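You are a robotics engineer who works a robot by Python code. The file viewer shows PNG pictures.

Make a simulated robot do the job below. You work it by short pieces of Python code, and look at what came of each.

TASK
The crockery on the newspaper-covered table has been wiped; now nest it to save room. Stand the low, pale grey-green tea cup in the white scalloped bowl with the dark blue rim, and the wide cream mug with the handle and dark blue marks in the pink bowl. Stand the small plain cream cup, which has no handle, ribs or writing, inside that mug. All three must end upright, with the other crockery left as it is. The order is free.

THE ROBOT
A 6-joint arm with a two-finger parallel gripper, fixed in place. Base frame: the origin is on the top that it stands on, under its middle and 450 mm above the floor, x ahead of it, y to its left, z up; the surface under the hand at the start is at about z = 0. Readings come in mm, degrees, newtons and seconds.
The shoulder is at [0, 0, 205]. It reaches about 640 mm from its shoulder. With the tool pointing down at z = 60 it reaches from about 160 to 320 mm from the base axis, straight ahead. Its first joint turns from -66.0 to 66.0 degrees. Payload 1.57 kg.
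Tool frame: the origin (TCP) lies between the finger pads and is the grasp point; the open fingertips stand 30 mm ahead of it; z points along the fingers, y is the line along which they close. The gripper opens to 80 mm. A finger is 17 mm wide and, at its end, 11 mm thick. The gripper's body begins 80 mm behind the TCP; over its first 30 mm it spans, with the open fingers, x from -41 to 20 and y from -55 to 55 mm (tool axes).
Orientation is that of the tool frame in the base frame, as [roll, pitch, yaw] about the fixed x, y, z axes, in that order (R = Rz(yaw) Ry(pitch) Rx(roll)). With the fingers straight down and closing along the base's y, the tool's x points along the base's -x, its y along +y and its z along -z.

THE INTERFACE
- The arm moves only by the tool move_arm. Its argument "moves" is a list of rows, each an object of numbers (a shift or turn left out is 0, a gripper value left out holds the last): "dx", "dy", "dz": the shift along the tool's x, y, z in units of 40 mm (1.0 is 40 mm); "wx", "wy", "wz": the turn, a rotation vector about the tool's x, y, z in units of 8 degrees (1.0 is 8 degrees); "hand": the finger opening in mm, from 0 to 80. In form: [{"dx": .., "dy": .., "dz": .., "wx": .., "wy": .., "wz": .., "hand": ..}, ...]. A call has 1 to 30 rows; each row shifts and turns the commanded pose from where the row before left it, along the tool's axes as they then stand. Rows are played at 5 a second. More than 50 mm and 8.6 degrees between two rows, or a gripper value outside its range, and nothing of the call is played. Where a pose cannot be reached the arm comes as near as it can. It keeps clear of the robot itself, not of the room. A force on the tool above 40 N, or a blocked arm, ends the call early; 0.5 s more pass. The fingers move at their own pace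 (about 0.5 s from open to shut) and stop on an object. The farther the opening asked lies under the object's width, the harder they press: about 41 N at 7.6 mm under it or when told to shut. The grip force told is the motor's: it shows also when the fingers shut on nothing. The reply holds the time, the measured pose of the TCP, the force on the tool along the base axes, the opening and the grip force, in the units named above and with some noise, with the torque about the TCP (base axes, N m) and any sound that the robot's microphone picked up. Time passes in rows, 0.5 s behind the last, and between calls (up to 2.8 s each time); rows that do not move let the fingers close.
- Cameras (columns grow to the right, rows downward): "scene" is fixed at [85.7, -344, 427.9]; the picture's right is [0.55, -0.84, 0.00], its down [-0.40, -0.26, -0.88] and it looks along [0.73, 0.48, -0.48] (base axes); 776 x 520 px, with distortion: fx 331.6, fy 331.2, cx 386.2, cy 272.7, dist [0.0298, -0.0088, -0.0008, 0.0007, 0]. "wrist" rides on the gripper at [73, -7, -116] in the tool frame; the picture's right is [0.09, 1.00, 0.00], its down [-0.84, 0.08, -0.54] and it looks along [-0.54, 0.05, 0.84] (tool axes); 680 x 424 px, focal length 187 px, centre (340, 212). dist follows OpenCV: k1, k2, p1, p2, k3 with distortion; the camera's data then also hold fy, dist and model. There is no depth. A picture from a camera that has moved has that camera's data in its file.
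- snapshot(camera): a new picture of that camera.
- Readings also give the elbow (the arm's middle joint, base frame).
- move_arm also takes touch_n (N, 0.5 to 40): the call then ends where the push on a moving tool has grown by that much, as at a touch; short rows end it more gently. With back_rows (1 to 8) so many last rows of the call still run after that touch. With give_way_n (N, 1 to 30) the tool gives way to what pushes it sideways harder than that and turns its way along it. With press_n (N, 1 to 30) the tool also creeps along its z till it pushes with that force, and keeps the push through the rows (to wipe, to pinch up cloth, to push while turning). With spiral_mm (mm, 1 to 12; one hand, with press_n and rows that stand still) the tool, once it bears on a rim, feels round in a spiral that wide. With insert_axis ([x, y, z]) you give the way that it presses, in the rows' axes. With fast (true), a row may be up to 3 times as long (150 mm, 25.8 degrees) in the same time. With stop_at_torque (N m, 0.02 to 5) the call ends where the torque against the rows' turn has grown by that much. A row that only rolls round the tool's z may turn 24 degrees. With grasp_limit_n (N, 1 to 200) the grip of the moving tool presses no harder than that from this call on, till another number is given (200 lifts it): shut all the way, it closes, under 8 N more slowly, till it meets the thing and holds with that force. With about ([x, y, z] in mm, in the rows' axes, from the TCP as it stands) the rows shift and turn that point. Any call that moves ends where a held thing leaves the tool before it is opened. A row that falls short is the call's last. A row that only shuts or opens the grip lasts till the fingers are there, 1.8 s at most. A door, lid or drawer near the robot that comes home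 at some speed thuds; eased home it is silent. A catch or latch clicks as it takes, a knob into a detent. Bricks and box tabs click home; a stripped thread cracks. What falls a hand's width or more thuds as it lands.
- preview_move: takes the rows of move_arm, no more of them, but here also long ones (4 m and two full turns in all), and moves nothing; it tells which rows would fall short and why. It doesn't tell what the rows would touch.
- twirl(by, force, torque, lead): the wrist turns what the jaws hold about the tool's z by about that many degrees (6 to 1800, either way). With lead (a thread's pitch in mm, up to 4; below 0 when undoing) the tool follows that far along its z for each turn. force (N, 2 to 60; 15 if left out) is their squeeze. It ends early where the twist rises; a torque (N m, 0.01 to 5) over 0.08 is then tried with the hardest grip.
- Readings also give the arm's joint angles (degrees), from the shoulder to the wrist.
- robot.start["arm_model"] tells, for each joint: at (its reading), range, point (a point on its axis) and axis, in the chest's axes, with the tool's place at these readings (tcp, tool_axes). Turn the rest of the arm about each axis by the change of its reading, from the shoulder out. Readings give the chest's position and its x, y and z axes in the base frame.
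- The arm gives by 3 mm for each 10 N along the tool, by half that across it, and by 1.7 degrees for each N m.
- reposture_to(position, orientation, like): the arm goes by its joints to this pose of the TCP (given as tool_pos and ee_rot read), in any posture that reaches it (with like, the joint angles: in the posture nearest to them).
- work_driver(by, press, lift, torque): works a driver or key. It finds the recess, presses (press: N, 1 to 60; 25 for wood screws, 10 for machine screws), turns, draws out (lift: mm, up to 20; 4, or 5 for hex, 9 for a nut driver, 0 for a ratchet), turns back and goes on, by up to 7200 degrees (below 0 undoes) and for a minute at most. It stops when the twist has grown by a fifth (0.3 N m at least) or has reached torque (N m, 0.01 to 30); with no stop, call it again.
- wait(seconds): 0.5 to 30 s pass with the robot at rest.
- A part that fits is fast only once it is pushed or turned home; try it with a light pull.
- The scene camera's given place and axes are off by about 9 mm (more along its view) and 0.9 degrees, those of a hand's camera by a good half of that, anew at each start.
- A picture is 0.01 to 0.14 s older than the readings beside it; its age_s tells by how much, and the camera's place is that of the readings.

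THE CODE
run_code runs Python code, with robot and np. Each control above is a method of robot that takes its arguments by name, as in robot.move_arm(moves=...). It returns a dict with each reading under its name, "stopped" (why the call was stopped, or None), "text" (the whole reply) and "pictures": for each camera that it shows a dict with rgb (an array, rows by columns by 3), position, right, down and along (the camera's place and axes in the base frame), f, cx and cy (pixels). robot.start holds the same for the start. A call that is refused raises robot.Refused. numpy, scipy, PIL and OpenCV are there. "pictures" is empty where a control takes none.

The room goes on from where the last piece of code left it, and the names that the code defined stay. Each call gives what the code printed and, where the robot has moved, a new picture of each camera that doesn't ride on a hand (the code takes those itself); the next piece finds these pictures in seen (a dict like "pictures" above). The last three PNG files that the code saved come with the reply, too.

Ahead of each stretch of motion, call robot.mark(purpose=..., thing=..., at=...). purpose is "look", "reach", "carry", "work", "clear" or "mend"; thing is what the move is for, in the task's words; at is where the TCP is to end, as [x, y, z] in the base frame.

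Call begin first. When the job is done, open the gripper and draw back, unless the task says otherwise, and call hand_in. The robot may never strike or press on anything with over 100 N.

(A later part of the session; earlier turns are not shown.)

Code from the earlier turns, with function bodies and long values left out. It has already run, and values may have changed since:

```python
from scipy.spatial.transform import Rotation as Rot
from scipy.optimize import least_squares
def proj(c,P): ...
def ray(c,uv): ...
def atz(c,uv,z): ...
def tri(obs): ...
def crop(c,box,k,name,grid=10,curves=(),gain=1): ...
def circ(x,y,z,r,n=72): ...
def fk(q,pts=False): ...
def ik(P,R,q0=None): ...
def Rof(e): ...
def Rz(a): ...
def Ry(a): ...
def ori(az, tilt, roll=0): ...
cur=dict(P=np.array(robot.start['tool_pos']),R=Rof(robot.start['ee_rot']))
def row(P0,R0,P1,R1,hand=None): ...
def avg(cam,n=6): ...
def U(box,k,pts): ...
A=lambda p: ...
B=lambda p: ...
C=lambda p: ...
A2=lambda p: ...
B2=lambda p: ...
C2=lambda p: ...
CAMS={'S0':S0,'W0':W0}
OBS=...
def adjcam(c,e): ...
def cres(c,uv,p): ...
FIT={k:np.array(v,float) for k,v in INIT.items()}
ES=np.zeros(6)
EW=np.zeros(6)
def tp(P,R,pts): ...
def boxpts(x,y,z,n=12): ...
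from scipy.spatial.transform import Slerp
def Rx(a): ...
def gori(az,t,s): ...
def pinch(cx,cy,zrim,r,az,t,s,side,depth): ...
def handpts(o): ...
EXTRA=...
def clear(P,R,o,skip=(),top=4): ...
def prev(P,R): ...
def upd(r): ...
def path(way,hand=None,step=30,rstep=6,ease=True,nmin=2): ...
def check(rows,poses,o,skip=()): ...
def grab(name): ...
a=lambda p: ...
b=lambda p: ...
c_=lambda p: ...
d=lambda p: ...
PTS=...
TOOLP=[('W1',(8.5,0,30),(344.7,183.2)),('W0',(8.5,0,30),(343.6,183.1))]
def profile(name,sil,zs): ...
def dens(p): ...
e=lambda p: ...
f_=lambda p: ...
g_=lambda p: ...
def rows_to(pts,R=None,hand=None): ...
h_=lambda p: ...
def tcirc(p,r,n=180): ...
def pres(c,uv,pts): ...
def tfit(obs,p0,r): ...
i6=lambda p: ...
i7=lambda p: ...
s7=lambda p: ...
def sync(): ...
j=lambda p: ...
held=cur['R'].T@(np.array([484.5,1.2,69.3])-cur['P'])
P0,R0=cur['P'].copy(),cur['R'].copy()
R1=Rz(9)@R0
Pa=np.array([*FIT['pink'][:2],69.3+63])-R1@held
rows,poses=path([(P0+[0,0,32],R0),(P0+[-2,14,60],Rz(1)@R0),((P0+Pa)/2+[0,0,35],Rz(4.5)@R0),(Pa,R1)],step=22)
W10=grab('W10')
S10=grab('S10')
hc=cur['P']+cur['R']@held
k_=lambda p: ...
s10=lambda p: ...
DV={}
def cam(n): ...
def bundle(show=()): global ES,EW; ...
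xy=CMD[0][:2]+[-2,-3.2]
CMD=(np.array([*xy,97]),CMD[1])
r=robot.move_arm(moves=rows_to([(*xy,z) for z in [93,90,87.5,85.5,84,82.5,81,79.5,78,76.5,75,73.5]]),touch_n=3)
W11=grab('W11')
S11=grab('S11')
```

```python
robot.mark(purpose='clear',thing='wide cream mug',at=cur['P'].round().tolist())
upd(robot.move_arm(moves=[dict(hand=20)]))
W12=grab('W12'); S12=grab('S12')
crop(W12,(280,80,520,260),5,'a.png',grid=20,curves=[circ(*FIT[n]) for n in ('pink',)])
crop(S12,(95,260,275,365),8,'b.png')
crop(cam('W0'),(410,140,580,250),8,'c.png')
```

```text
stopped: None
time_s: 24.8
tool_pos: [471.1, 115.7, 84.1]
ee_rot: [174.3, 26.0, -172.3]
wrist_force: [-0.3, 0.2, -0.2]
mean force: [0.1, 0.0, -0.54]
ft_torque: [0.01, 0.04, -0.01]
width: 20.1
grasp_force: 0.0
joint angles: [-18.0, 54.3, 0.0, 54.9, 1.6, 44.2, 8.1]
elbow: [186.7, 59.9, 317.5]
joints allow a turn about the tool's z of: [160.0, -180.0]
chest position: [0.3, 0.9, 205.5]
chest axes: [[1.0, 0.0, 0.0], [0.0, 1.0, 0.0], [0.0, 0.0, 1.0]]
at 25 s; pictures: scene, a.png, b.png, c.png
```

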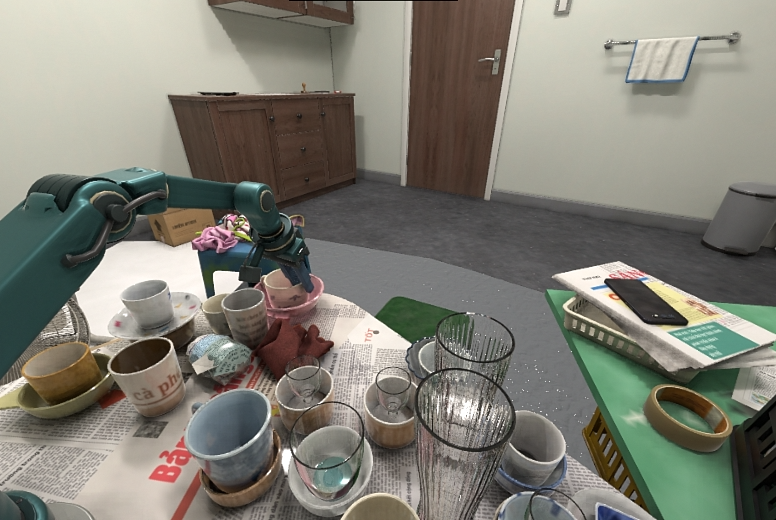

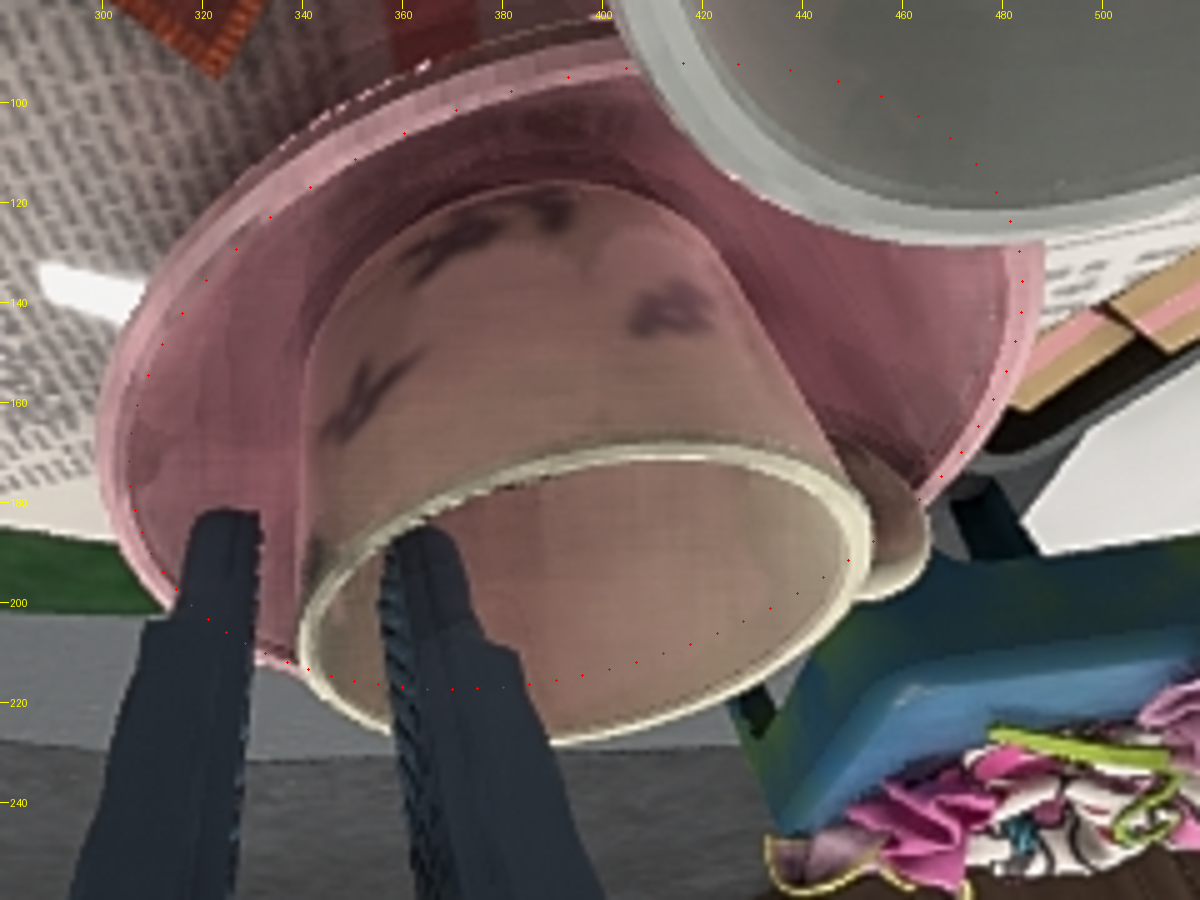

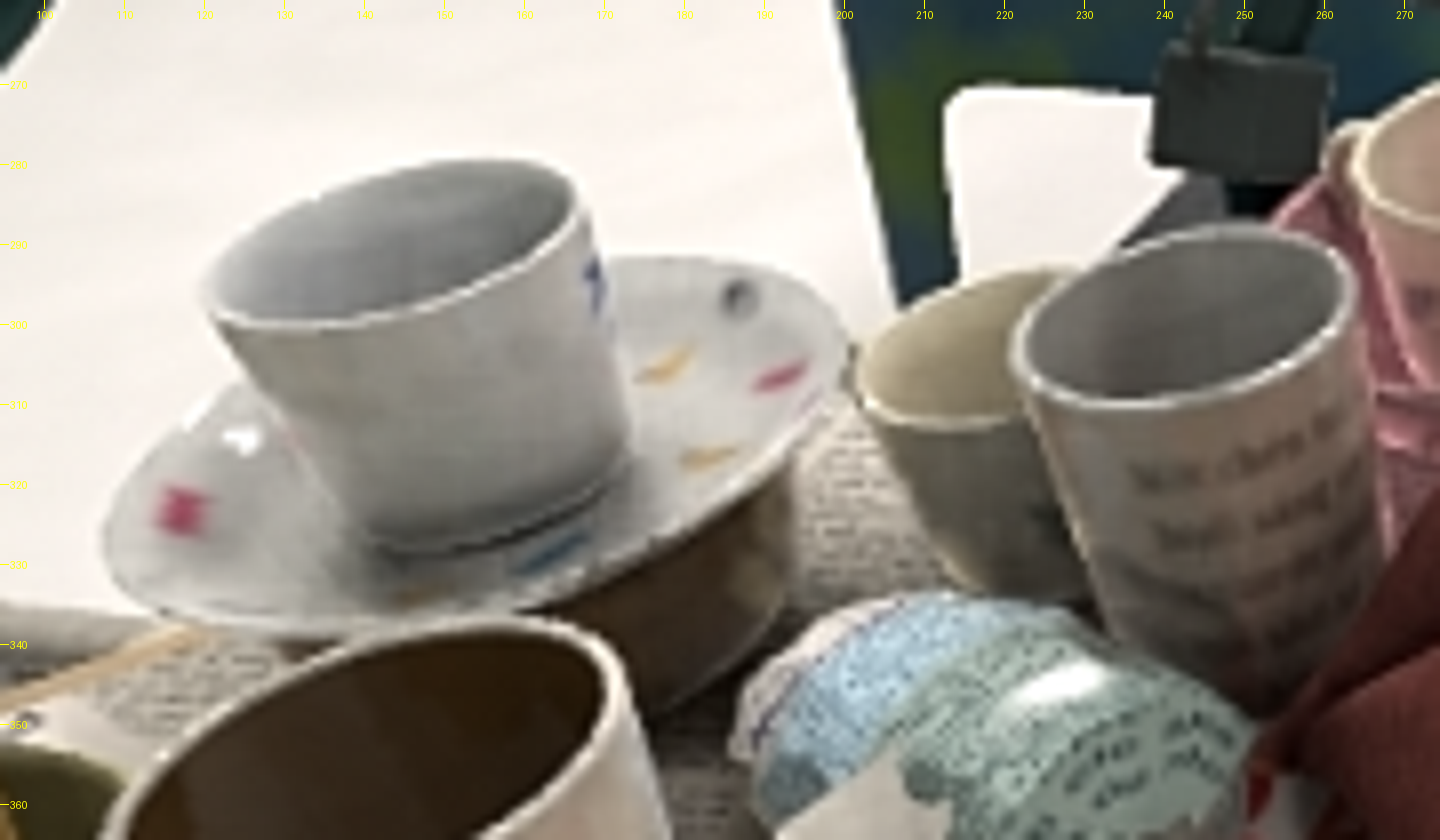

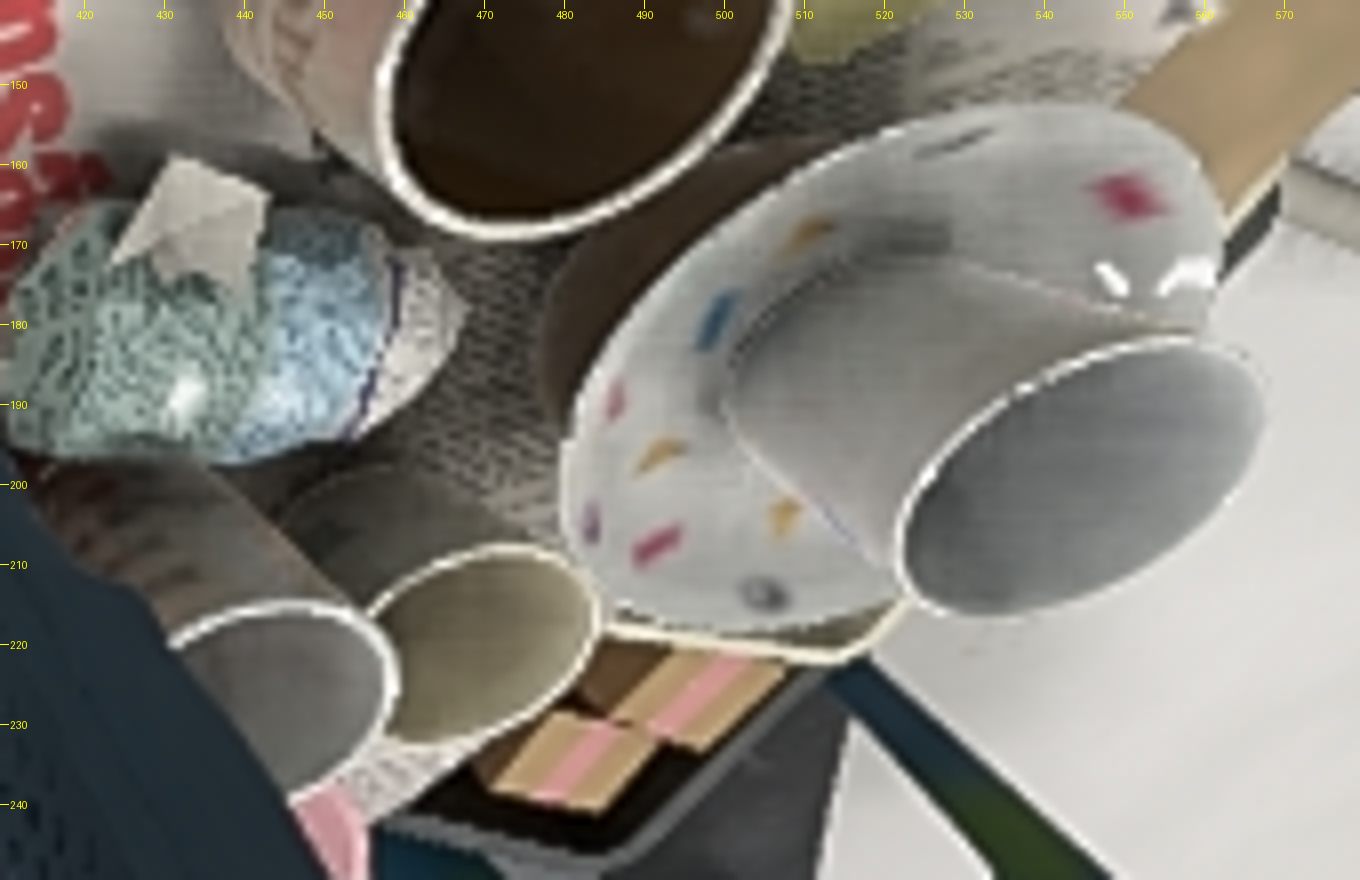

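```python
m_=lambda p:U((95,260),8,p); n_=lambda p:U((410,140),8,p); o_=lambda p:U((280,80),5,p)
def fit4(obs,p0):
    s=least_squares(lambda p:np.concatenate([cres(cam(cn),uv,p) for cn,uv in obs]),np.array(p0,float)); print(s.x.round(1),np.sqrt(np.mean(s.fun**2)).round(2)); return s.x
EXTRA['plate']=fit4([('S12',m_([(103,545),(140,460),(230,385),(620,257),(720,258),(810,290),(848,350),(800,445),(680,540),(550,602),(330,635),(200,625),(130,592)])),('W0',n_([(563,480),(590,370),(690,245),(820,155),(950,110),(1060,103),(1170,140),(1222,230),(620,607),(720,632),(830,618)]))],(280,270,70,75))
EXTRA['platecup']=fit4([('S12',m_([(207,290),(290,215),(400,170),(500,160),(572,195),(510,270),(400,315),(270,327)])),('W0',n_([(900,550),(940,460),(1040,380),(1170,340),(1250,375),(1262,430),(1190,530),(1070,598),(980,614),(920,598)]))],(280,270,130,38))
EXTRA['yarn']=(290,110,65,55)
for l in profile('small',[('S12',m_(dens([(853,375),(872,425),(900,485),(925,540),(955,578)]))),('W0',n_(dens([(570,555),(520,522),(460,485),(400,466),(340,470),(295,500),(280,530)])))],range(62,-1,-6)): print(l)
MUG2=tfit([('W12',o_([(308,655),(325,600),(400,530),(520,475),(660,452),(770,462),(835,495),(862,550),(840,610),(770,672),(680,717),(570,741),(380,728),(330,695)])),('S12',m_([(1355,170),(1375,125),(1425,90),(1380,205),(1430,222)]))],(470,158,76),42.6)
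```

```text
[267.9 265.5  66.5  70. ] 0.59
[263.5 263.  119.4  32.5] 0.4
(62, [33.0, 33.6])
(56, [32.8, 33.0])
(50, [32.5, 32.5])
(44, [31.9, 31.9])
(38, [31.4, 31.3])
(32, [30.9, 30.6])
(26, [30.4, 29.9])
(20, [29.9, 29.0])
(14, [28.5, 27.2])
(8, [27.0, 25.4])
(2, [26.3, 22.1])
centre [470.4 157.6  77.6] tilt xy [-0.1  0.1] rms 0.3
at 25 s; pictures: none, as the robot has not moved
```

```python
FIT0={k:v.copy() for k,v in FIT.items()}
EXTRA['mug2']=(470.4,157.6,77.6,42.6)
c=FIT['small']; k=EXTRA['mug2']
SK=('tea','mug','small')
for t in (21,23,25):
  for az in (-6,0,6):
    P,R=pinch(c[0],c[1],63,32.5,az,t,5,1,14); q,er=ik(P,R)
    print(t,az,'pick',P.round(),q.round(),prev(P,R),clear(P,R,16,SK,4))
  for az in (20,30,40):
    for nm,zr in (('over',150),('place',77)):
        n=Rz(az)@[0,-5.5,0]
        P,R=pinch(k[0]+n[0],k[1]+n[1],zr,32.5,az,t,5,1,14); q,er=ik(P,R)
        print(t,az,nm,P.round(),q.round(),prev(P,R)[:75],clear(P,R,8,SK+('mug2','pink'),2))
```

```text
21 -6 pick [348. 242.  77.] [-50.  51.   0.  68. -24.  56.  68.] every row is in reach [(4, 'fing', 'plate'), (23, 'fing', 'platecup'), (24, 'body', 'platecup'), (28, 'cam', 'platecup')]
21 0 pick [344. 241.  77.] [-50.  48.   0.  74. -25.  51.  63.] every row is in reach [(0, 'fing', 'plate'), (18, 'fing', 'platecup'), (22, 'body', 'platecup'), (29, 'cam', 'platecup')]
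21 6 pick [341. 240.  77.] [-49.  45.   0.  79. -25.  46.  58.] every row is in reach [(0, 'fing', 'plate'), (11, 'fing', 'platecup'), (21, 'body', 'platecup'), (31, 'cam', 'platecup')]
21 20 over [453. 181. 164.] [-30.  63.   0.  15.  -9.  80.   9.] would fall short: row 1 (row 1: the arm is stretched; short by 28.0 mm and  [(87, 'fing', 'pat'), (120, 'fing', 'cloth')]
21 20 place [453. 181.  91.] [-30.  64.   0.  32.  -9.  64.  12.] every row is in reach [(54, 'cam', 'pat'), (59, 'fing', 'pat')]
21 30 over [449. 178. 164.] [-28.  63.   0.  14.  -4.  81.  -3.] would fall short: row 1 (row 1: the arm is stretched; short by 19.0 mm and  [(82, 'fing', 'pat'), (119, 'fing', 'cloth')]
21 30 place [449. 178.  91.] [-28.  60.   0.  41.  -5.  58.  -1.] every row is in reach [(53, 'cam', 'pat'), (54, 'fing', 'pat')]
21 40 over [446. 174. 164.] [-26.  63.   0.  13.   0.  82. -15.] would fall short: row 1 (row 1: joint 3 at its end (1 is at the shoulder);  [(76, 'fing', 'pat'), (117, 'fing', 'cloth')]
21 40 place [446. 174.  91.] [-26.  58.   0.  44.   1.  57. -15.] every row is in reach [(47, 'fing', 'pat'), (53, 'cam', 'pat')]
23 -6 pick [347. 242.  77.] [-51.  49.   0.  72. -28.  53.  71.] every row is in reach [(4, 'fing', 'plate'), (20, 'fing', 'platecup'), (21, 'body', 'platecup'), (25, 'cam', 'platecup')]
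23 0 pick [344. 241.  77.] [-50.  46.   0.  78. -28.  48.  67.] every row is in reach [(0, 'fing', 'plate'), (15, 'fing', 'platecup'), (20, 'body', 'platecup'), (26, 'cam', 'platecup')]
23 6 pick [340. 240.  77.] [-50.  43.   0.  83. -29.  43.  62.] every row is in reach [(0, 'fing', 'plate'), (9, 'fing', 'platecup'), (18, 'body', 'platecup'), (28, 'cam', 'platecup')]
23 20 over [453. 181. 164.] [-30.  63.   0.  15.  -9.  79.   9.] would fall short: row 1 (row 1: the arm is stretched; short by 16.0 mm and  [(87, 'fing', 'pat'), (120, 'fing', 'cloth')]
23 20 place [453. 181.  91.] [-30.  59.   0.  44. -10.  55.  13.] every row is in reach [(49, 'cam', 'pat'), (57, 'fing', 'pat')]
23 30 over [449. 178. 164.] [-28.  63.   0.  14.  -4.  80.  -3.] every row is in reach [(82, 'fing', 'pat'), (119, 'fing', 'cloth')]
23 30 place [449. 178.  91.] [-28.  56.   0.  49.  -5.  51.  -1.] every row is in reach [(48, 'cam', 'pat'), (52, 'fing', 'pat')]
23 40 over [446. 174. 164.] [-26.  57.   0.  24.   1.  75. -16.] every row is in reach [(76, 'fing', 'pat'), (117, 'fing', 'cloth')]
23 40 place [446. 174.  91.] [-26.  55.   0.  51.   1.  51. -16.] every row is in reach [(45, 'fing', 'pat'), (49, 'cam', 'pat')]
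25 -6 pick [347. 242.  76.] [-51.  48.   0.  76. -31.  51.  75.] every row is in reach [(3, 'fing', 'plate'), (17, 'fing', 'platecup'), (19, 'body', 'platecup'), (22, 'cam', 'platecup')]
25 0 pick [343. 241.  76.] [-51.  45.   0.  82. -32.  45.  71.] every row is in reach [(0, 'fing', 'plate'), (12, 'fing', 'platecup'), (17, 'body', 'platecup'), (23, 'cam', 'platecup')]
25 6 pick [339. 240.  76.] [-50.  42.   0.  88. -33.  40.  67.] every row is in reach [(0, 'fing', 'plate'), (6, 'fing', 'platecup'), (16, 'body', 'platecup'), (25, 'cam', 'platecup')]
25 20 over [452. 181. 163.] [-30.  60.   0.  23.  -9.  74.  10.] every row is in reach [(87, 'fing', 'pat'), (116, 'cam', 'pat')]
25 20 place [452. 181.  90.] [-30.  56.   0.  52. -12.  49.  15.] every row is in reach [(44, 'cam', 'pat'), (55, 'fing', 'pat')]
25 30 over [448. 177. 163.] [-28.  53.   0.  35.  -4.  67.  -2.] every row is in reach [(82, 'fing', 'pat'), (115, 'cam', 'pat')]
25 30 place [448. 177.  90.] [-28.  53.   0.  56.  -5.  46.  -0.] every row is in reach [(43, 'cam', 'pat'), (50, 'fing', 'pat')]
25 40 over [445. 173. 163.] [-25.  51.   0.  37.   2.  66. -16.] every row is in reach [(76, 'fing', 'pat'), (115, 'cam', 'pat')]
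25 40 place [445. 173.  90.] [-25.  52.   0.  56.   3.  46. -17.] every row is in reach [(43, 'fing', 'pat'), (44, 'cam', 'pat')]
at 25 s; pictures: scene
```

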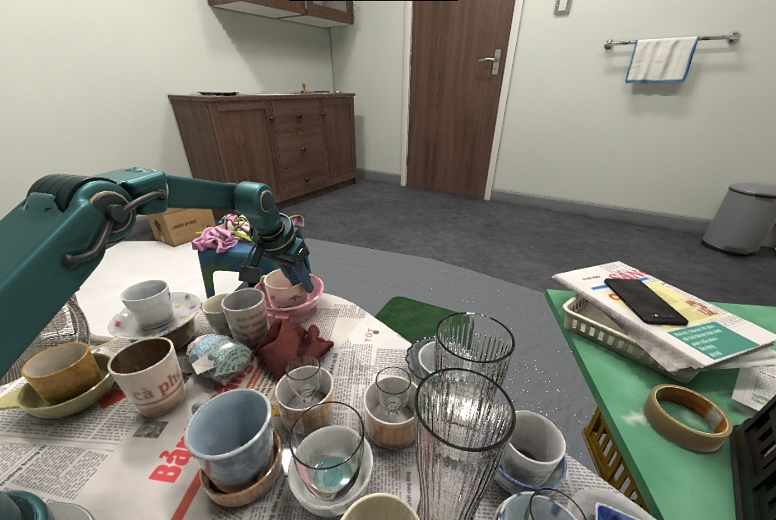

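```python
for az in (-10,-14,-18,-22):
    P,R=pinch(c[0],c[1],63,32.5,az,24,5,1,14); q,er=ik(P,R)
    print(az,'pick',P.round(),q.round(),prev(P,R),clear(P,R,16,SK,4))
cur['P']=np.array([470.5,115.2,83.5]); cur['R']=CMD[1].copy(); P0,R0=cur['P'].copy(),cur['R'].copy()
Pg,Rg=pinch(c[0],c[1],63,32.5,-16,24,5,1,14); Pp=Pg+[0,2,52]
sl=Slerp([0,1],Rot.from_matrix([R0,Rg]))
w=Rz(10)@np.array([0,-np.sin(np.radians(5)),np.cos(np.radians(5))])
r1=rows_to([P0+w*7,P0+w*20,P0+w*36],hand=20)
cur['P']=P0+w*36
r2,poses=path([(P0+[-14,12,56],sl(.1).as_matrix()),((P0+Pp)/2+[4,8,40],sl(.55).as_matrix()),(Pp,Rg)],hand=18,step=28,rstep=5)
for r_ in r2: r_['hand']=20
r2[-1]['hand']=r2[-2]['hand']=r2[-3]['hand']=16
cur['P']=P0
check(r1+r2,poses,20,('tea','mug'))
for p,r in poses: print(p.round(),ik(p,r)[0].round(),clear(p,r,20,('tea','mug'),2))
```

```text
-10 pick [349. 242.  76.] [-51.  51.   0.  69. -29.  56.  75.] every row is in reach [(5, 'fing', 'plate'), (21, 'body', 'platecup'), (22, 'fing', 'platecup'), (24, 'cam', 'platecup')]
-14 pick [352. 242.  76.] [-51.  53.   0.  64. -28.  60.  78.] every row is in reach [(8, 'fing', 'plate'), (22, 'body', 'platecup'), (25, 'cam', 'platecup'), (25, 'fing', 'platecup')]
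-18 pick [354. 242.  76.] [-51.  56.   0.  58. -27.  64.  80.] every row is in reach [(10, 'fing', 'plate'), (24, 'body', 'platecup'), (26, 'cam', 'platecup'), (27, 'fing', 'platecup')]
-22 pick [357. 242.  76.] [-51.  59.   0.  51. -26.  69.  81.] every row is in reach [(12, 'fing', 'plate'), (24, 'cam', 'platecup'), (25, 'body', 'platecup'), (28, 'fing', 'platecup')]
12 rows; every row is in reach
least clearance [(21, 'fing', 'mug2', 0), (30, 'fing', 'mug2', 1), (34, 'fing', 'mug2', 2)]
[465. 118. 130.] [-19.  50.   0.  51.  -0.  53.  11.] [(21, 'fing', 'mug2'), (50, 'fing', 'pink')]
[456. 128. 140.] [-22.  47.   0.  53.  -3.  54.  17.] [(30, 'fing', 'mug2'), (60, 'fing', 'pink')]
[444. 146. 143.] [-26.  46.   0.  56.  -9.  55.  27.] [(34, 'fing', 'mug2'), (61, 'fing', 'pat')]
[429. 170. 145.] [-32.  46.   0.  55. -15.  58.  39.] [(37, 'fing', 'mug2'), (49, 'fing', 'pat')]
[412. 192. 146.] [-38.  47.   0.  53. -19.  63.  49.] [(40, 'fing', 'mug2'), (42, 'fing', 'pat')]
[394. 211. 143.] [-42.  49.   0.  52. -22.  66.  57.] [(39, 'fing', 'pat'), (48, 'fing', 'mug2')]
[377. 226. 138.] [-46.  50.   0.  51. -24.  70.  64.] [(43, 'fing', 'pat'), (44, 'fing', 'small')]
[362. 237. 132.] [-49.  52.   0.  50. -25.  73.  69.] [(38, 'fing', 'small'), (46, 'fing', 'plate')]
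[353. 244. 128.] [-51.  53.   0.  49. -25.  74.  72.] [(35, 'fing', 'small'), (37, 'fing', 'plate')]
at 25 s; pictures: scene
```

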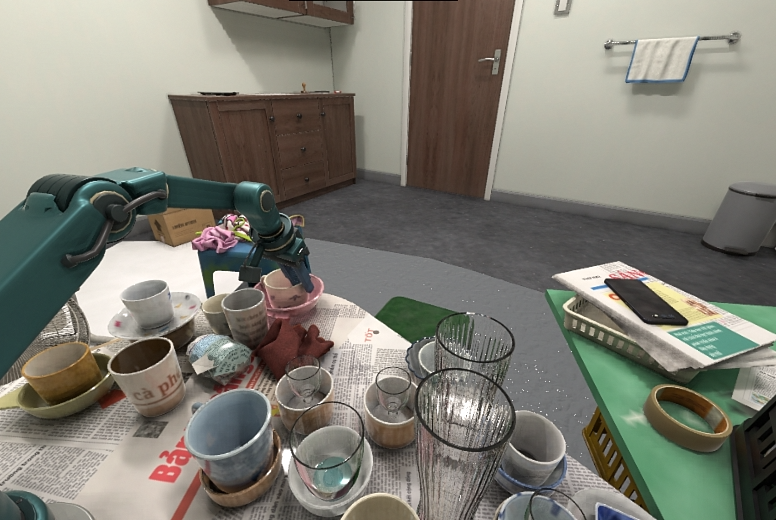

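```python
robot.mark(purpose='clear',thing='wide cream mug',at=(P0+w*36).round().tolist())
upd(robot.move_arm(moves=r1))
robot.mark(purpose='reach',thing='small plain cream cup',at=Pp.round().tolist())
upd(robot.move_arm(moves=r2)); print(Pp); CMD=(Pp.copy(),Rg.copy())
W13=grab('W13'); S13=grab('S13')
crop(W13,(100,0,560,280),3,'a.png',grid=20,curves=[circ(*FIT[n]) for n in ('pink','small','pat')]+[circ(*EXTRA[n]) for n in ('plate','platecup','mug2')])
crop(S13,(110,200,340,350),6,'b.png')
```

```text
stopped: None
time_s: 25.9
tool_pos: [469.5, 111.3, 121.5]
ee_rot: [174.2, 26.0, -172.3]
wrist_force: [-0.3, -0.2, 0.2]
ft_torque: [-0.02, 0.0, 0.03]
width: 20.1
grasp_force: 0.1
joint angles: [-17.4, 51.4, 0.0, 49.8, 1.8, 52.3, 7.7]
elbow: [183.9, 55.7, 326.4]
joints allow a turn about the tool's z of: [160.0, -180.0]
chest position: [0.3, 0.9, 205.5]
chest axes: [[1.0, 0.0, 0.0], [0.0, 1.0, 0.0], [0.0, 0.0, 1.0]]
stopped: None
time_s: 28.2
tool_pos: [351.1, 241.5, 127.6]
ee_rot: [-174.6, 24.0, 166.5]
wrist_force: [0.7, -0.3, -0.4]
ft_torque: [0.0, 0.03, 0.01]
width: 16.0
grasp_force: 0.0
joint angles: [-51.4, 51.5, 0.0, 52.1, -25.1, 72.7, 72.9]
elbow: [120.4, 148.3, 326.6]
joints allow a turn about the tool's z of: [100.0, -240.0]
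chest position: [0.3, 0.9, 205.5]
chest axes: [[1.0, 0.0, 0.0], [0.0, 1.0, 0.0], [0.0, 0.0, 1.0]]
[352.91093657 244.14712846 128.35534847]
at 28 s; pictures: scene, a.png, b.png
```

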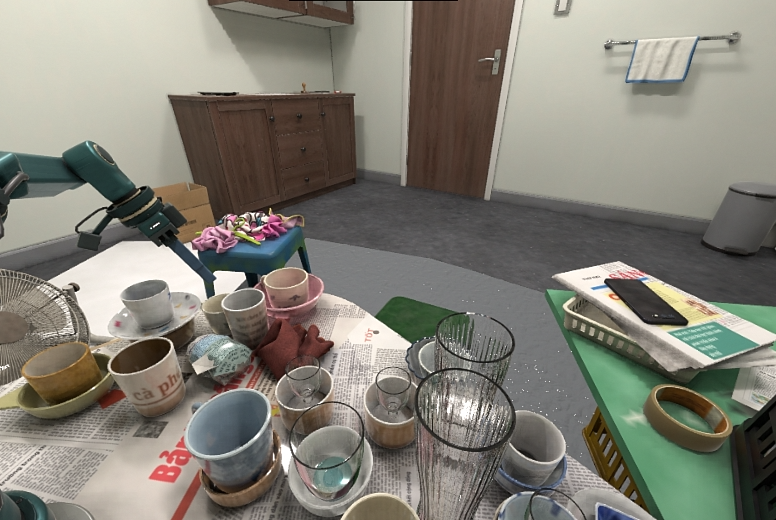

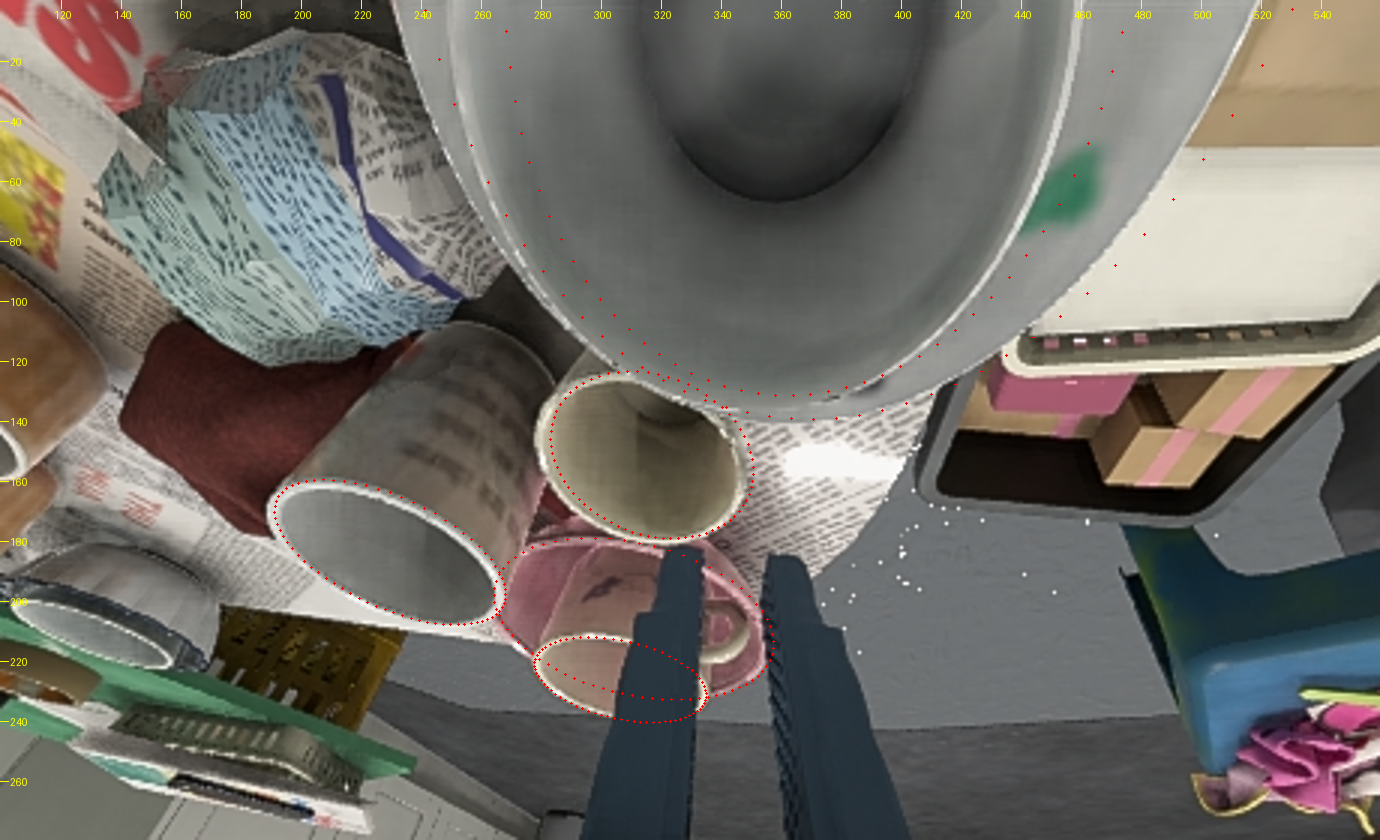

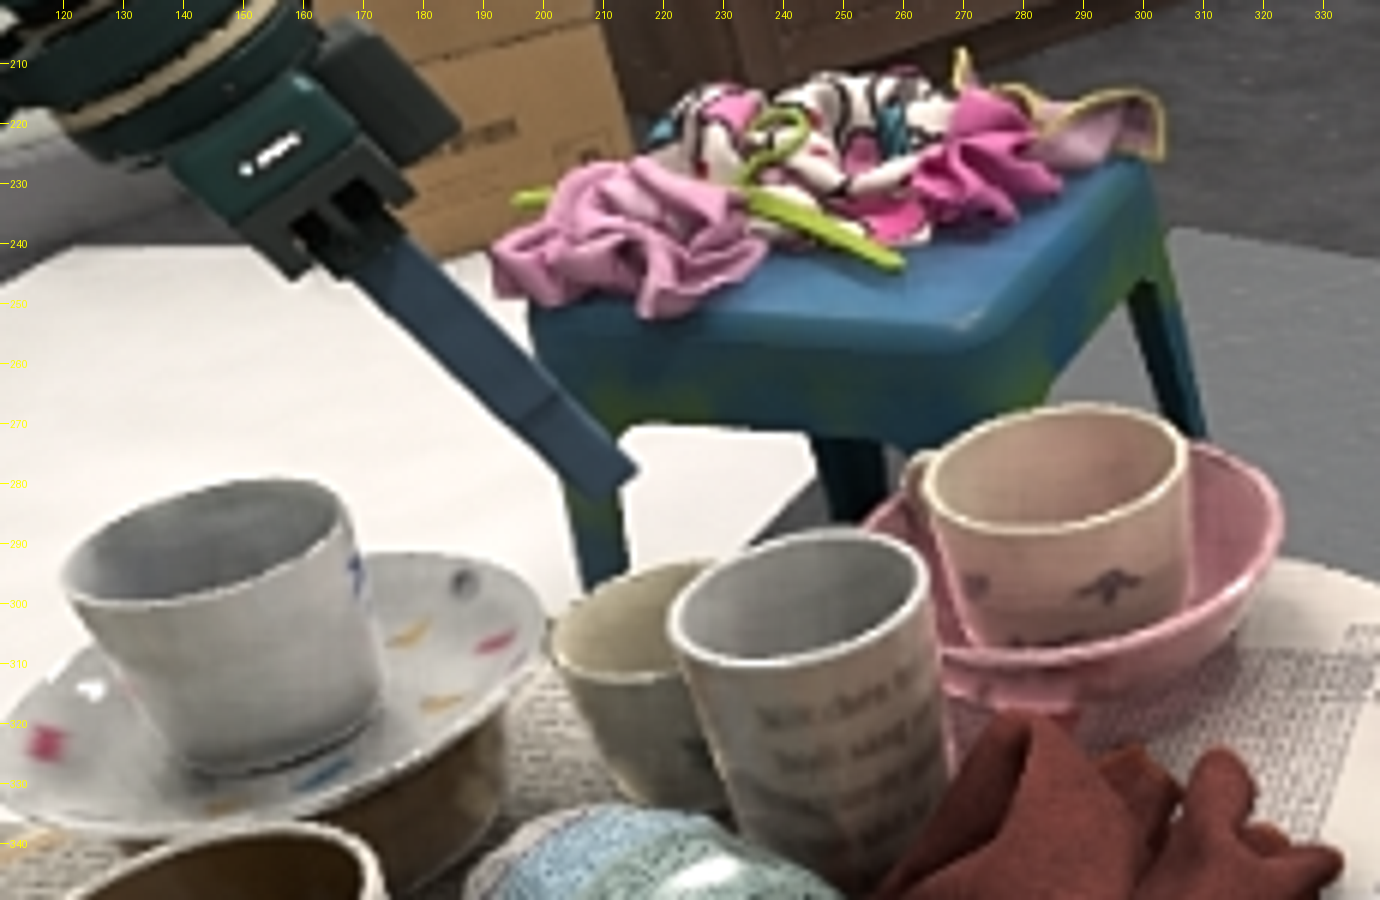

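```python
crop(W13,(260,95,400,250),8,'a.png')
```

```text
at 28 s; pictures: a.png
```

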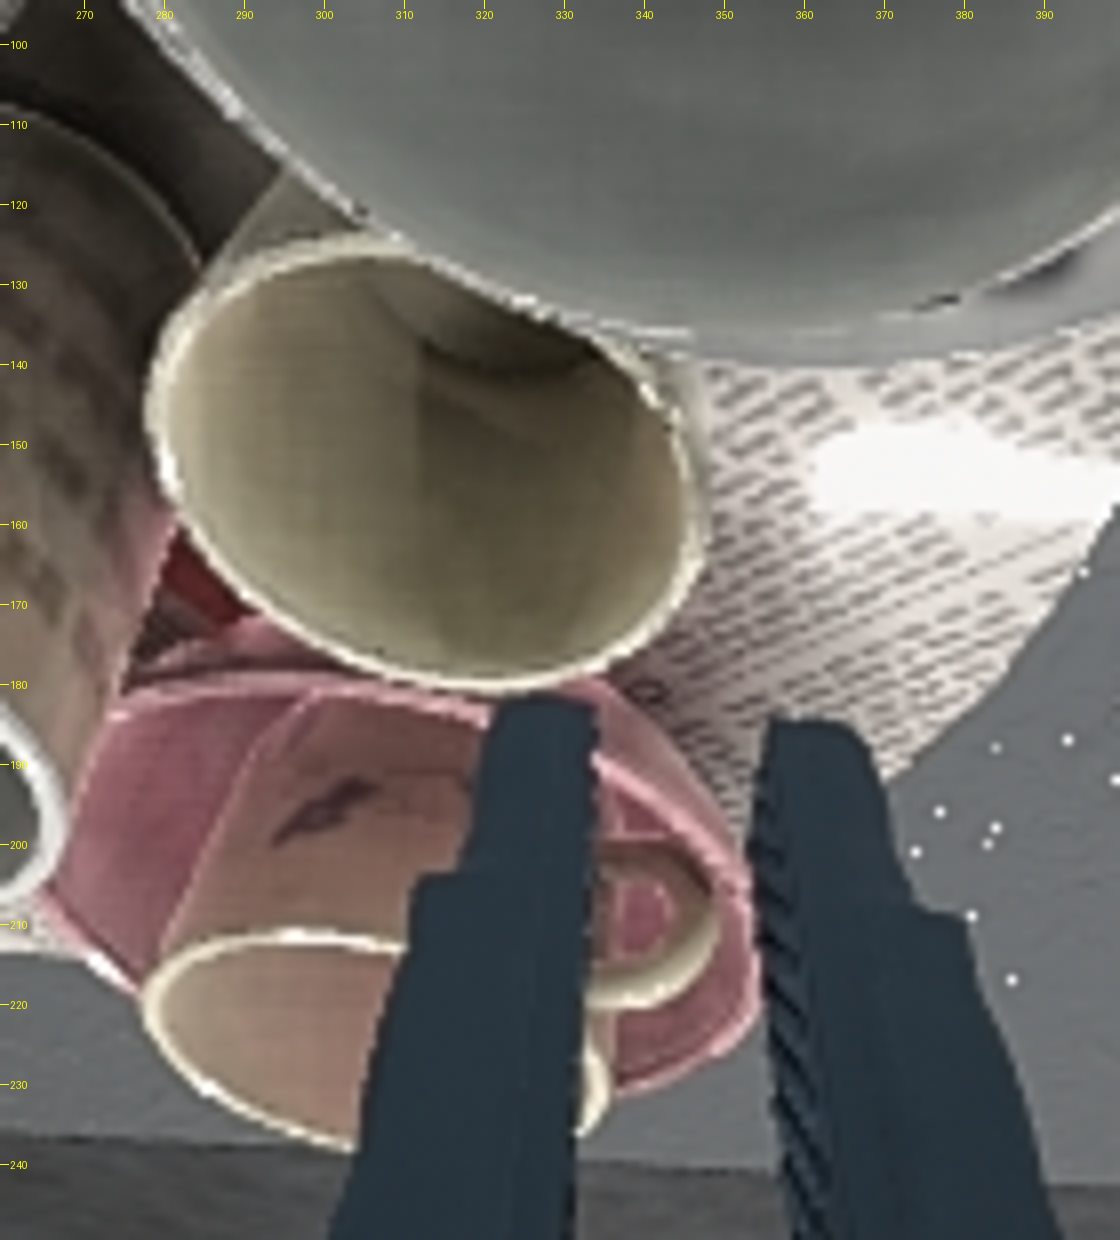

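```python
q_=lambda p:U((260,95),8,p); r_=lambda p:U((100,0),3,p); s13=lambda p:U((110,200),6,p)
OBS['small'].append(('W13',q_([(156,410),(175,335),(240,275),(320,250),(380,247),(640,385),(682,455),(697,540),(670,610),(600,665),(500,686),(400,675),(300,628),(220,555),(170,480)])))
OBS['pat'].append(('W13',r_([(272,515),(290,490),(340,484),(400,502),(460,540),(497,585),(490,615),(450,623),(390,610),(330,580),(290,548)])))
OBS['pink'].append(('W13',q_([(120,712),(200,688),(300,683),(400,697),(480,720),(620,770),(700,840),(745,920),(748,1000),(700,1055),(620,1088),(100,963),(55,905)])))
OBS['plate']=[('S12',m_([(103,545),(140,460),(230,385),(620,257),(720,258),(810,290),(848,350),(800,445),(680,540),(550,602),(330,635),(200,625),(130,592)])),('W0',n_([(563,480),(590,370),(690,245),(820,155),(950,110),(1060,103),(1170,140),(1222,230),(620,607),(720,632),(830,618)])),('W13',r_([(395,5),(425,100),(465,195),(800,422),(900,402),(1000,350),(1100,257),(1180,150),(1255,10)]))]
OBS['platecup']=[('S12',m_([(207,290),(290,215),(400,170),(500,160),(572,195),(510,270),(400,315),(270,327)])),('W0',n_([(900,550),(940,460),(1040,380),(1170,340),(1250,375),(1262,430),(1190,530),(1070,598),(980,614),(920,598)])),('W13',r_([(452,10),(462,120),(500,235),(570,325),(660,385),(770,408),(870,385),(950,320),(1020,215),(1062,90),(1076,10)]))]
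OBS['mug2']=[('W12',o_([(308,655),(325,600),(400,530),(520,475),(660,452),(770,462),(835,495),(862,550),(840,610),(770,672),(680,717),(570,741),(380,728),(330,695)])),('S13',s13([(932,485),(965,440),(1030,413),(1100,407),(1160,422),(1184,455),(1150,500),(1090,523),(1020,530),(960,518)])),('W13',q_([(150,1000),(185,958),(290,937),(395,945),(205,1087),(280,1125),(345,1145),(598,1085),(585,1125)]))]
OBS['pink'].append(('W12',o_([(110,440),(135,350),(210,245),(330,155),(470,90),(600,65),(1025,270),(1015,370),(960,460),(125,530),(160,595)])))
for n in ('plate','platecup','mug2'): FIT[n]=np.array(EXTRA.pop(n),float)
bundle(('small','pat','pink','plate','platecup','mug2','mug'))
print('gap small-plate',np.hypot(*(FIT['small'][:2]-FIT['plate'][:2]))-FIT['plate'][3]-FIT['small'][3]-1.3)
for l in profile('small',[('S12',m_(dens([(853,375),(872,425),(900,485),(925,540),(955,578)]))),('W0',n_(dens([(570,555),(520,522),(460,485),(400,466),(340,470),(295,500),(280,530)]))),('W13',q_(dens([(150,370),(200,275),(245,222),(285,168)])))],range(62,-1,-6)): print(l)
```

```text
ES [-1.28  2.51  2.9  -0.89  0.01 -0.15] EW [-1.96 -0.52  1.63 -0.4  -0.15  0.1 ] [0.47 1.04 1.67 0.11 0.1  0.11]
{'W0': [-0.2, 0.2, 0.1], 'W1': [-0.1, 0.2, 0.1], 'W10': [0.2, 0.4, -1.0], 'W12': [0.9, 1.8, -0.9], 'W13': [-1.0, 3.4, 0.3], 'W2': [-0.4, -0.6, 0.0], 'W3': [0.0, 0.1, -0.0], 'W4': [-0.7, -0.1, -0.2], 'W7': [0.3, 0.1, 1.0], 'W8': [0.6, 0.3, 0.2]}
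mug [489.5   1.3  68.4  42.6] [1.7 0.7 1.6 0.3] [('S0', 0.38), ('W0', 0.32), ('W1', 0.72), ('W2', 0.25), ('W7', 0.28), ('W8', 0.32)]
small [352.2 206.4  63.6  32.5] [1.5 1.1 1.7 0.2] [('S0', 0.27), ('W0', 0.23), ('W10', 0.49), ('W13', 0.47)]
pat [352.7 129.4  99.5  33.5] [1.5 0.9 1.7 0.2] [('S0', 0.31), ('W0', 0.51), ('W1', 0.77), ('S1', 0.48), ('W10', 0.49), ('W13', 0.63)]
pink [470.2 157.6  47.9  72.6] [1.7 1.  1.7 0.4] [('S0', 0.48), ('W0', 0.42), ('W1', 0.57), ('W10', 0.65), ('W7', 0.9), ('W13', 0.69), ('W12', 1.11)]
plate [267.2 263.4  67.9  69.6] [1.6 1.3 1.9 0.4] [('S12', 0.66), ('W0', 0.48), ('W13', 0.41)]
platecup [263.1 261.2 121.   33.4] [1.5 1.3 1.8 0.3] [('S12', 0.73), ('W0', 0.63), ('W13', 1.2)]
mug2 [470.9 159.1  76.8  42.3] [1.8 1.1 1.7 0.3] [('W12', 0.22), ('S13', 0.27), ('W13', 0.61)]
dot [501.8 -45.4   2.7]
clothtip [ 4.265e+02 -2.000e-01  7.500e+00]
mark [447.    9.1  42.2]
gap small-plate -1.0434494858843053
(62, [33.0, 33.8, 33.5])
(56, [32.8, 33.3, 33.4])
(50, [32.4, 32.7, 32.6])
(44, [31.9, 32.2, 31.8])
(38, [31.4, 31.5, 31.1])
(32, [30.9, 30.8, 30.4])
(26, [30.4, 30.1, 29.9])
(20, [29.9, 29.1, 29.9])
(14, [28.4, 27.3, 30.5])
(8, [26.8, 25.4, 31.6])
(2, [26.4, 21.6, 33.2])
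at 28 s; pictures: none, as the robot has not moved
```

```python
c=FIT['small']; Pg,Rg=pinch(c[0],c[1],63.3,31.8,-16,24,5,1,14); Pg=Pg+Rz(-16)@[3,0,0]
CMD=(np.array([352.2,244.2,128.4]),CMD[1]); sync()
rows,poses=path([(Pg+[1,1.5,24],Rg),(Pg,Rg)],hand=16,step=16)
check(rows,poses,16,SK)
robot.mark(purpose='reach',thing='small plain cream cup',at=Pg.round().tolist())
upd(robot.move_arm(moves=rows)); print(Pg); CMD=(Pg.copy(),Rg.copy())
W14=grab('W14'); S14=grab('S14')
crop(W14,(230,110,430,280),6,'a.png',grid=20,curves=[circ(*FIT[n]) for n in ('small','pat','plate')])
crop(S14,(80,220,280,350),7,'b.png')
```

```text
5 rows; every row is in reach
least clearance [(12, 'fing', 'plate', 4), (16, 'fing', 'plate', 3), (22, 'fing', 'plate', 2)]
stopped: None
time_s: 29.7
tool_pos: [354.4, 239.0, 77.8]
ee_rot: [-174.8, 23.7, 166.5]
wrist_force: [0.7, 0.0, -0.1]
ft_torque: [-0.02, 0.0, 0.01]
width: 16.0
grasp_force: 0.1
joint angles: [-50.4, 54.6, 0.0, 61.0, -27.2, 61.4, 77.6]
elbow: [128.4, 154.1, 316.6]
joints allow a turn about the tool's z of: [90.0, -250.0]
chest position: [0.3, 0.9, 205.5]
chest axes: [[1.0, 0.0, 0.0], [0.0, 1.0, 0.0], [0.0, 0.0, 1.0]]
[355.45112633 239.72180313  76.65534847]
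at 30 s; pictures: scene, a.png, b.png
```

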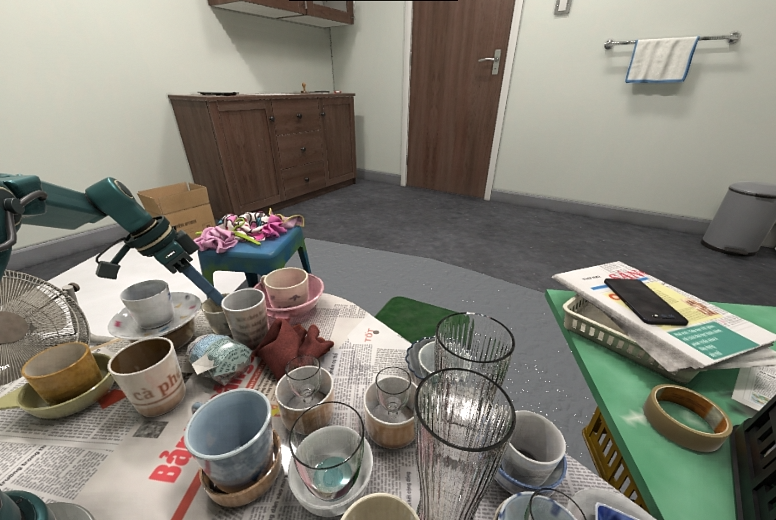

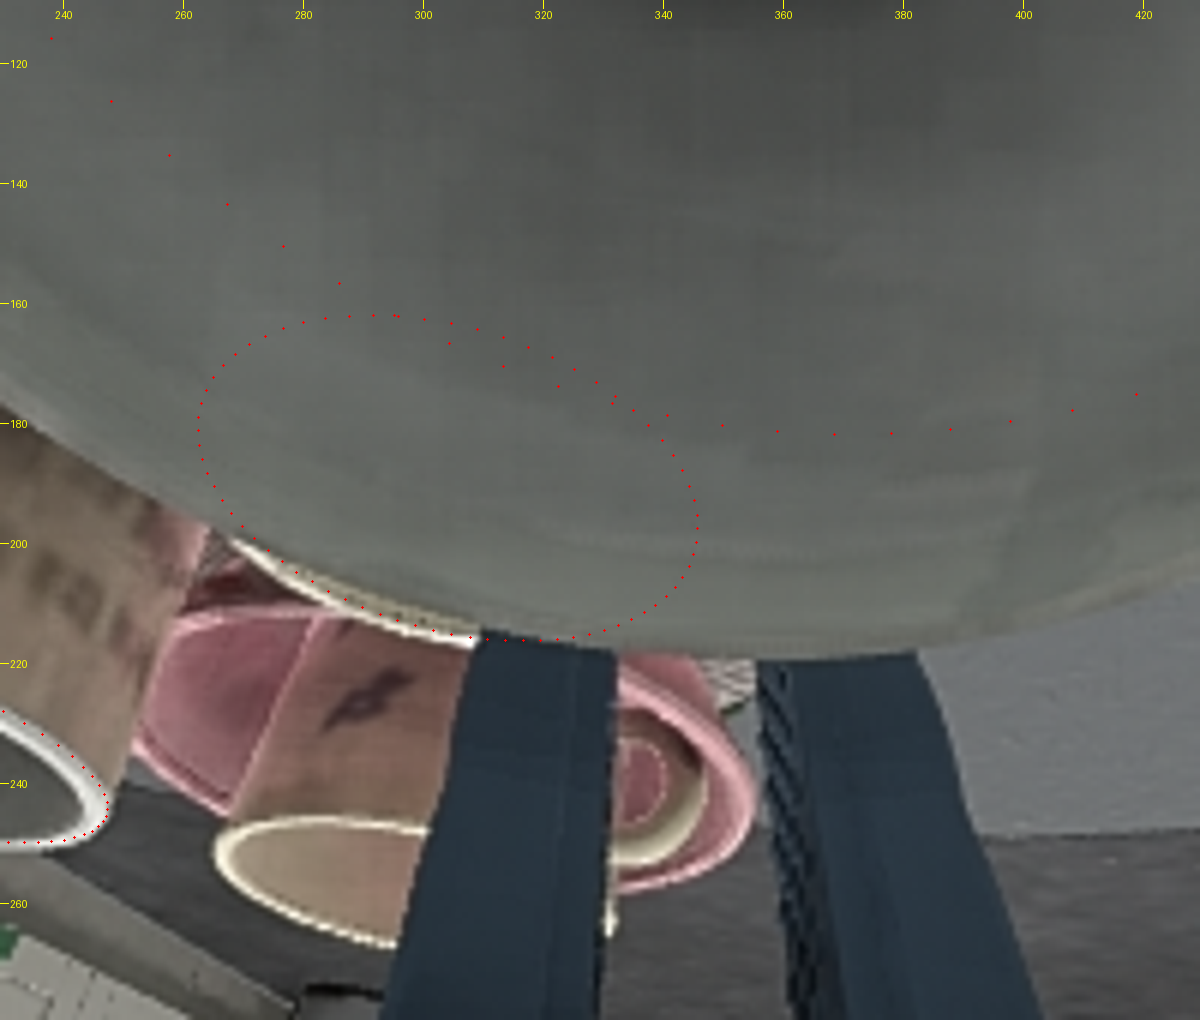

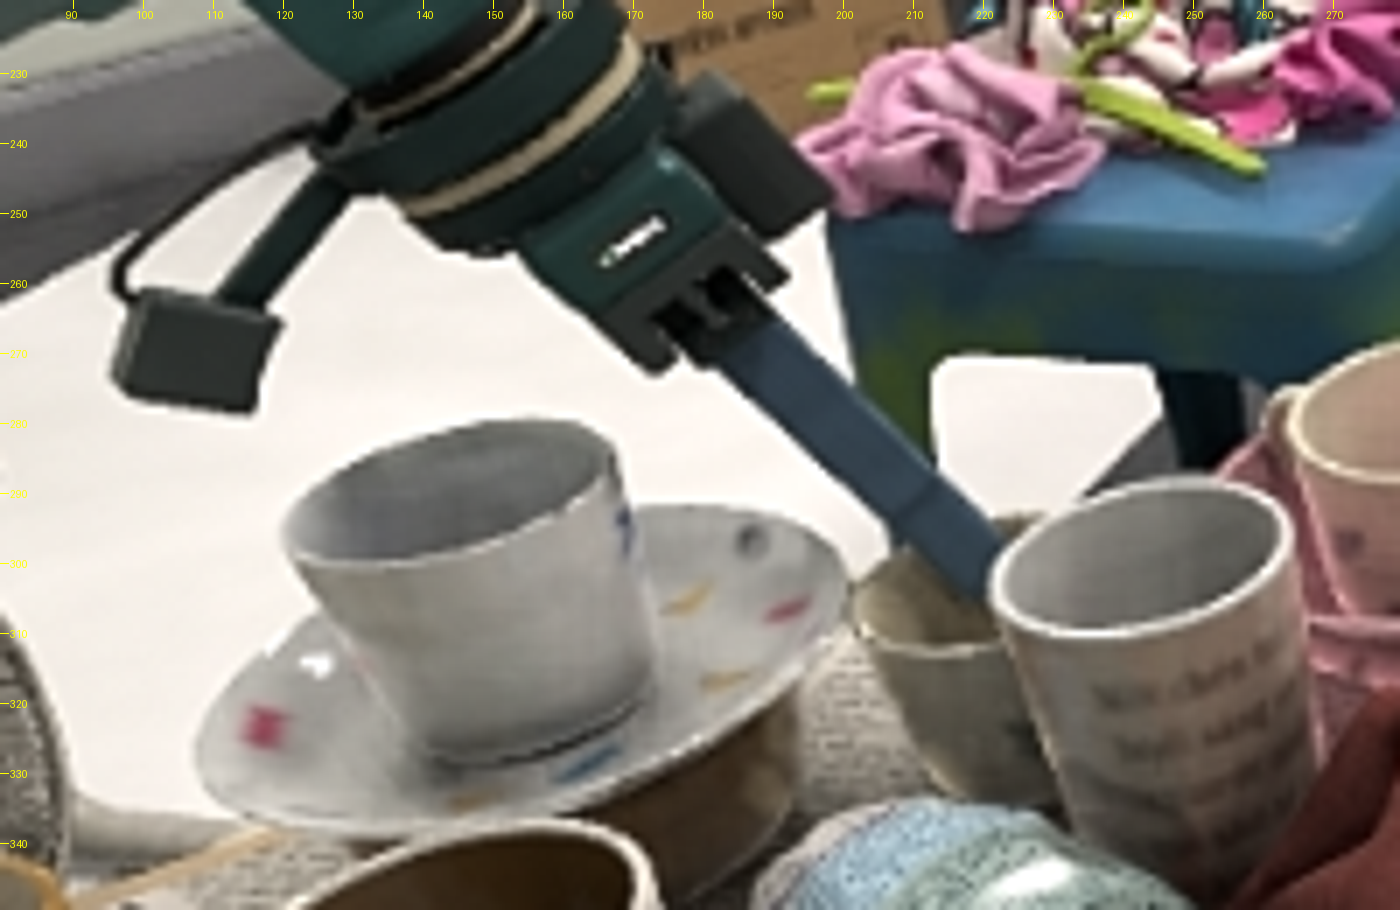

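```python
robot.mark(purpose='reach',thing='small plain cream cup',at=Pg.round().tolist())
upd(robot.move_arm(moves=[dict(hand=0)]))
W15=grab('W15'); S15=grab('S15')
crop(W15,(230,160,430,280),6,'a.png',grid=20,curves=[circ(*FIT[n]) for n in ('small','pat','plate')])
crop(S15,(80,220,280,350),7,'b.png',curves=[circ(*FIT['small'])])
```

```text
stopped: None
time_s: 30.3
tool_pos: [355.2, 239.4, 78.7]
ee_rot: [-174.6, 24.0, 166.7]
wrist_force: [1.7, -0.9, 3.0]
mean force: [0.59, -0.19, 1.49]
ft_torque: [-0.18, -0.11, 0.01]
width: 4.7
grasp_force: 41.1
joint angles: [-50.4, 54.6, 0.0, 60.9, -27.5, 61.7, 77.6]
elbow: [125.2, 153.6, 318.9]
joints allow a turn about the tool's z of: [90.0, -250.0]
chest position: [0.3, 0.9, 205.5]
chest axes: [[1.0, 0.0, 0.0], [0.0, 1.0, 0.0], [0.0, 0.0, 1.0]]
at 30 s; pictures: scene, a.png, b.png
```

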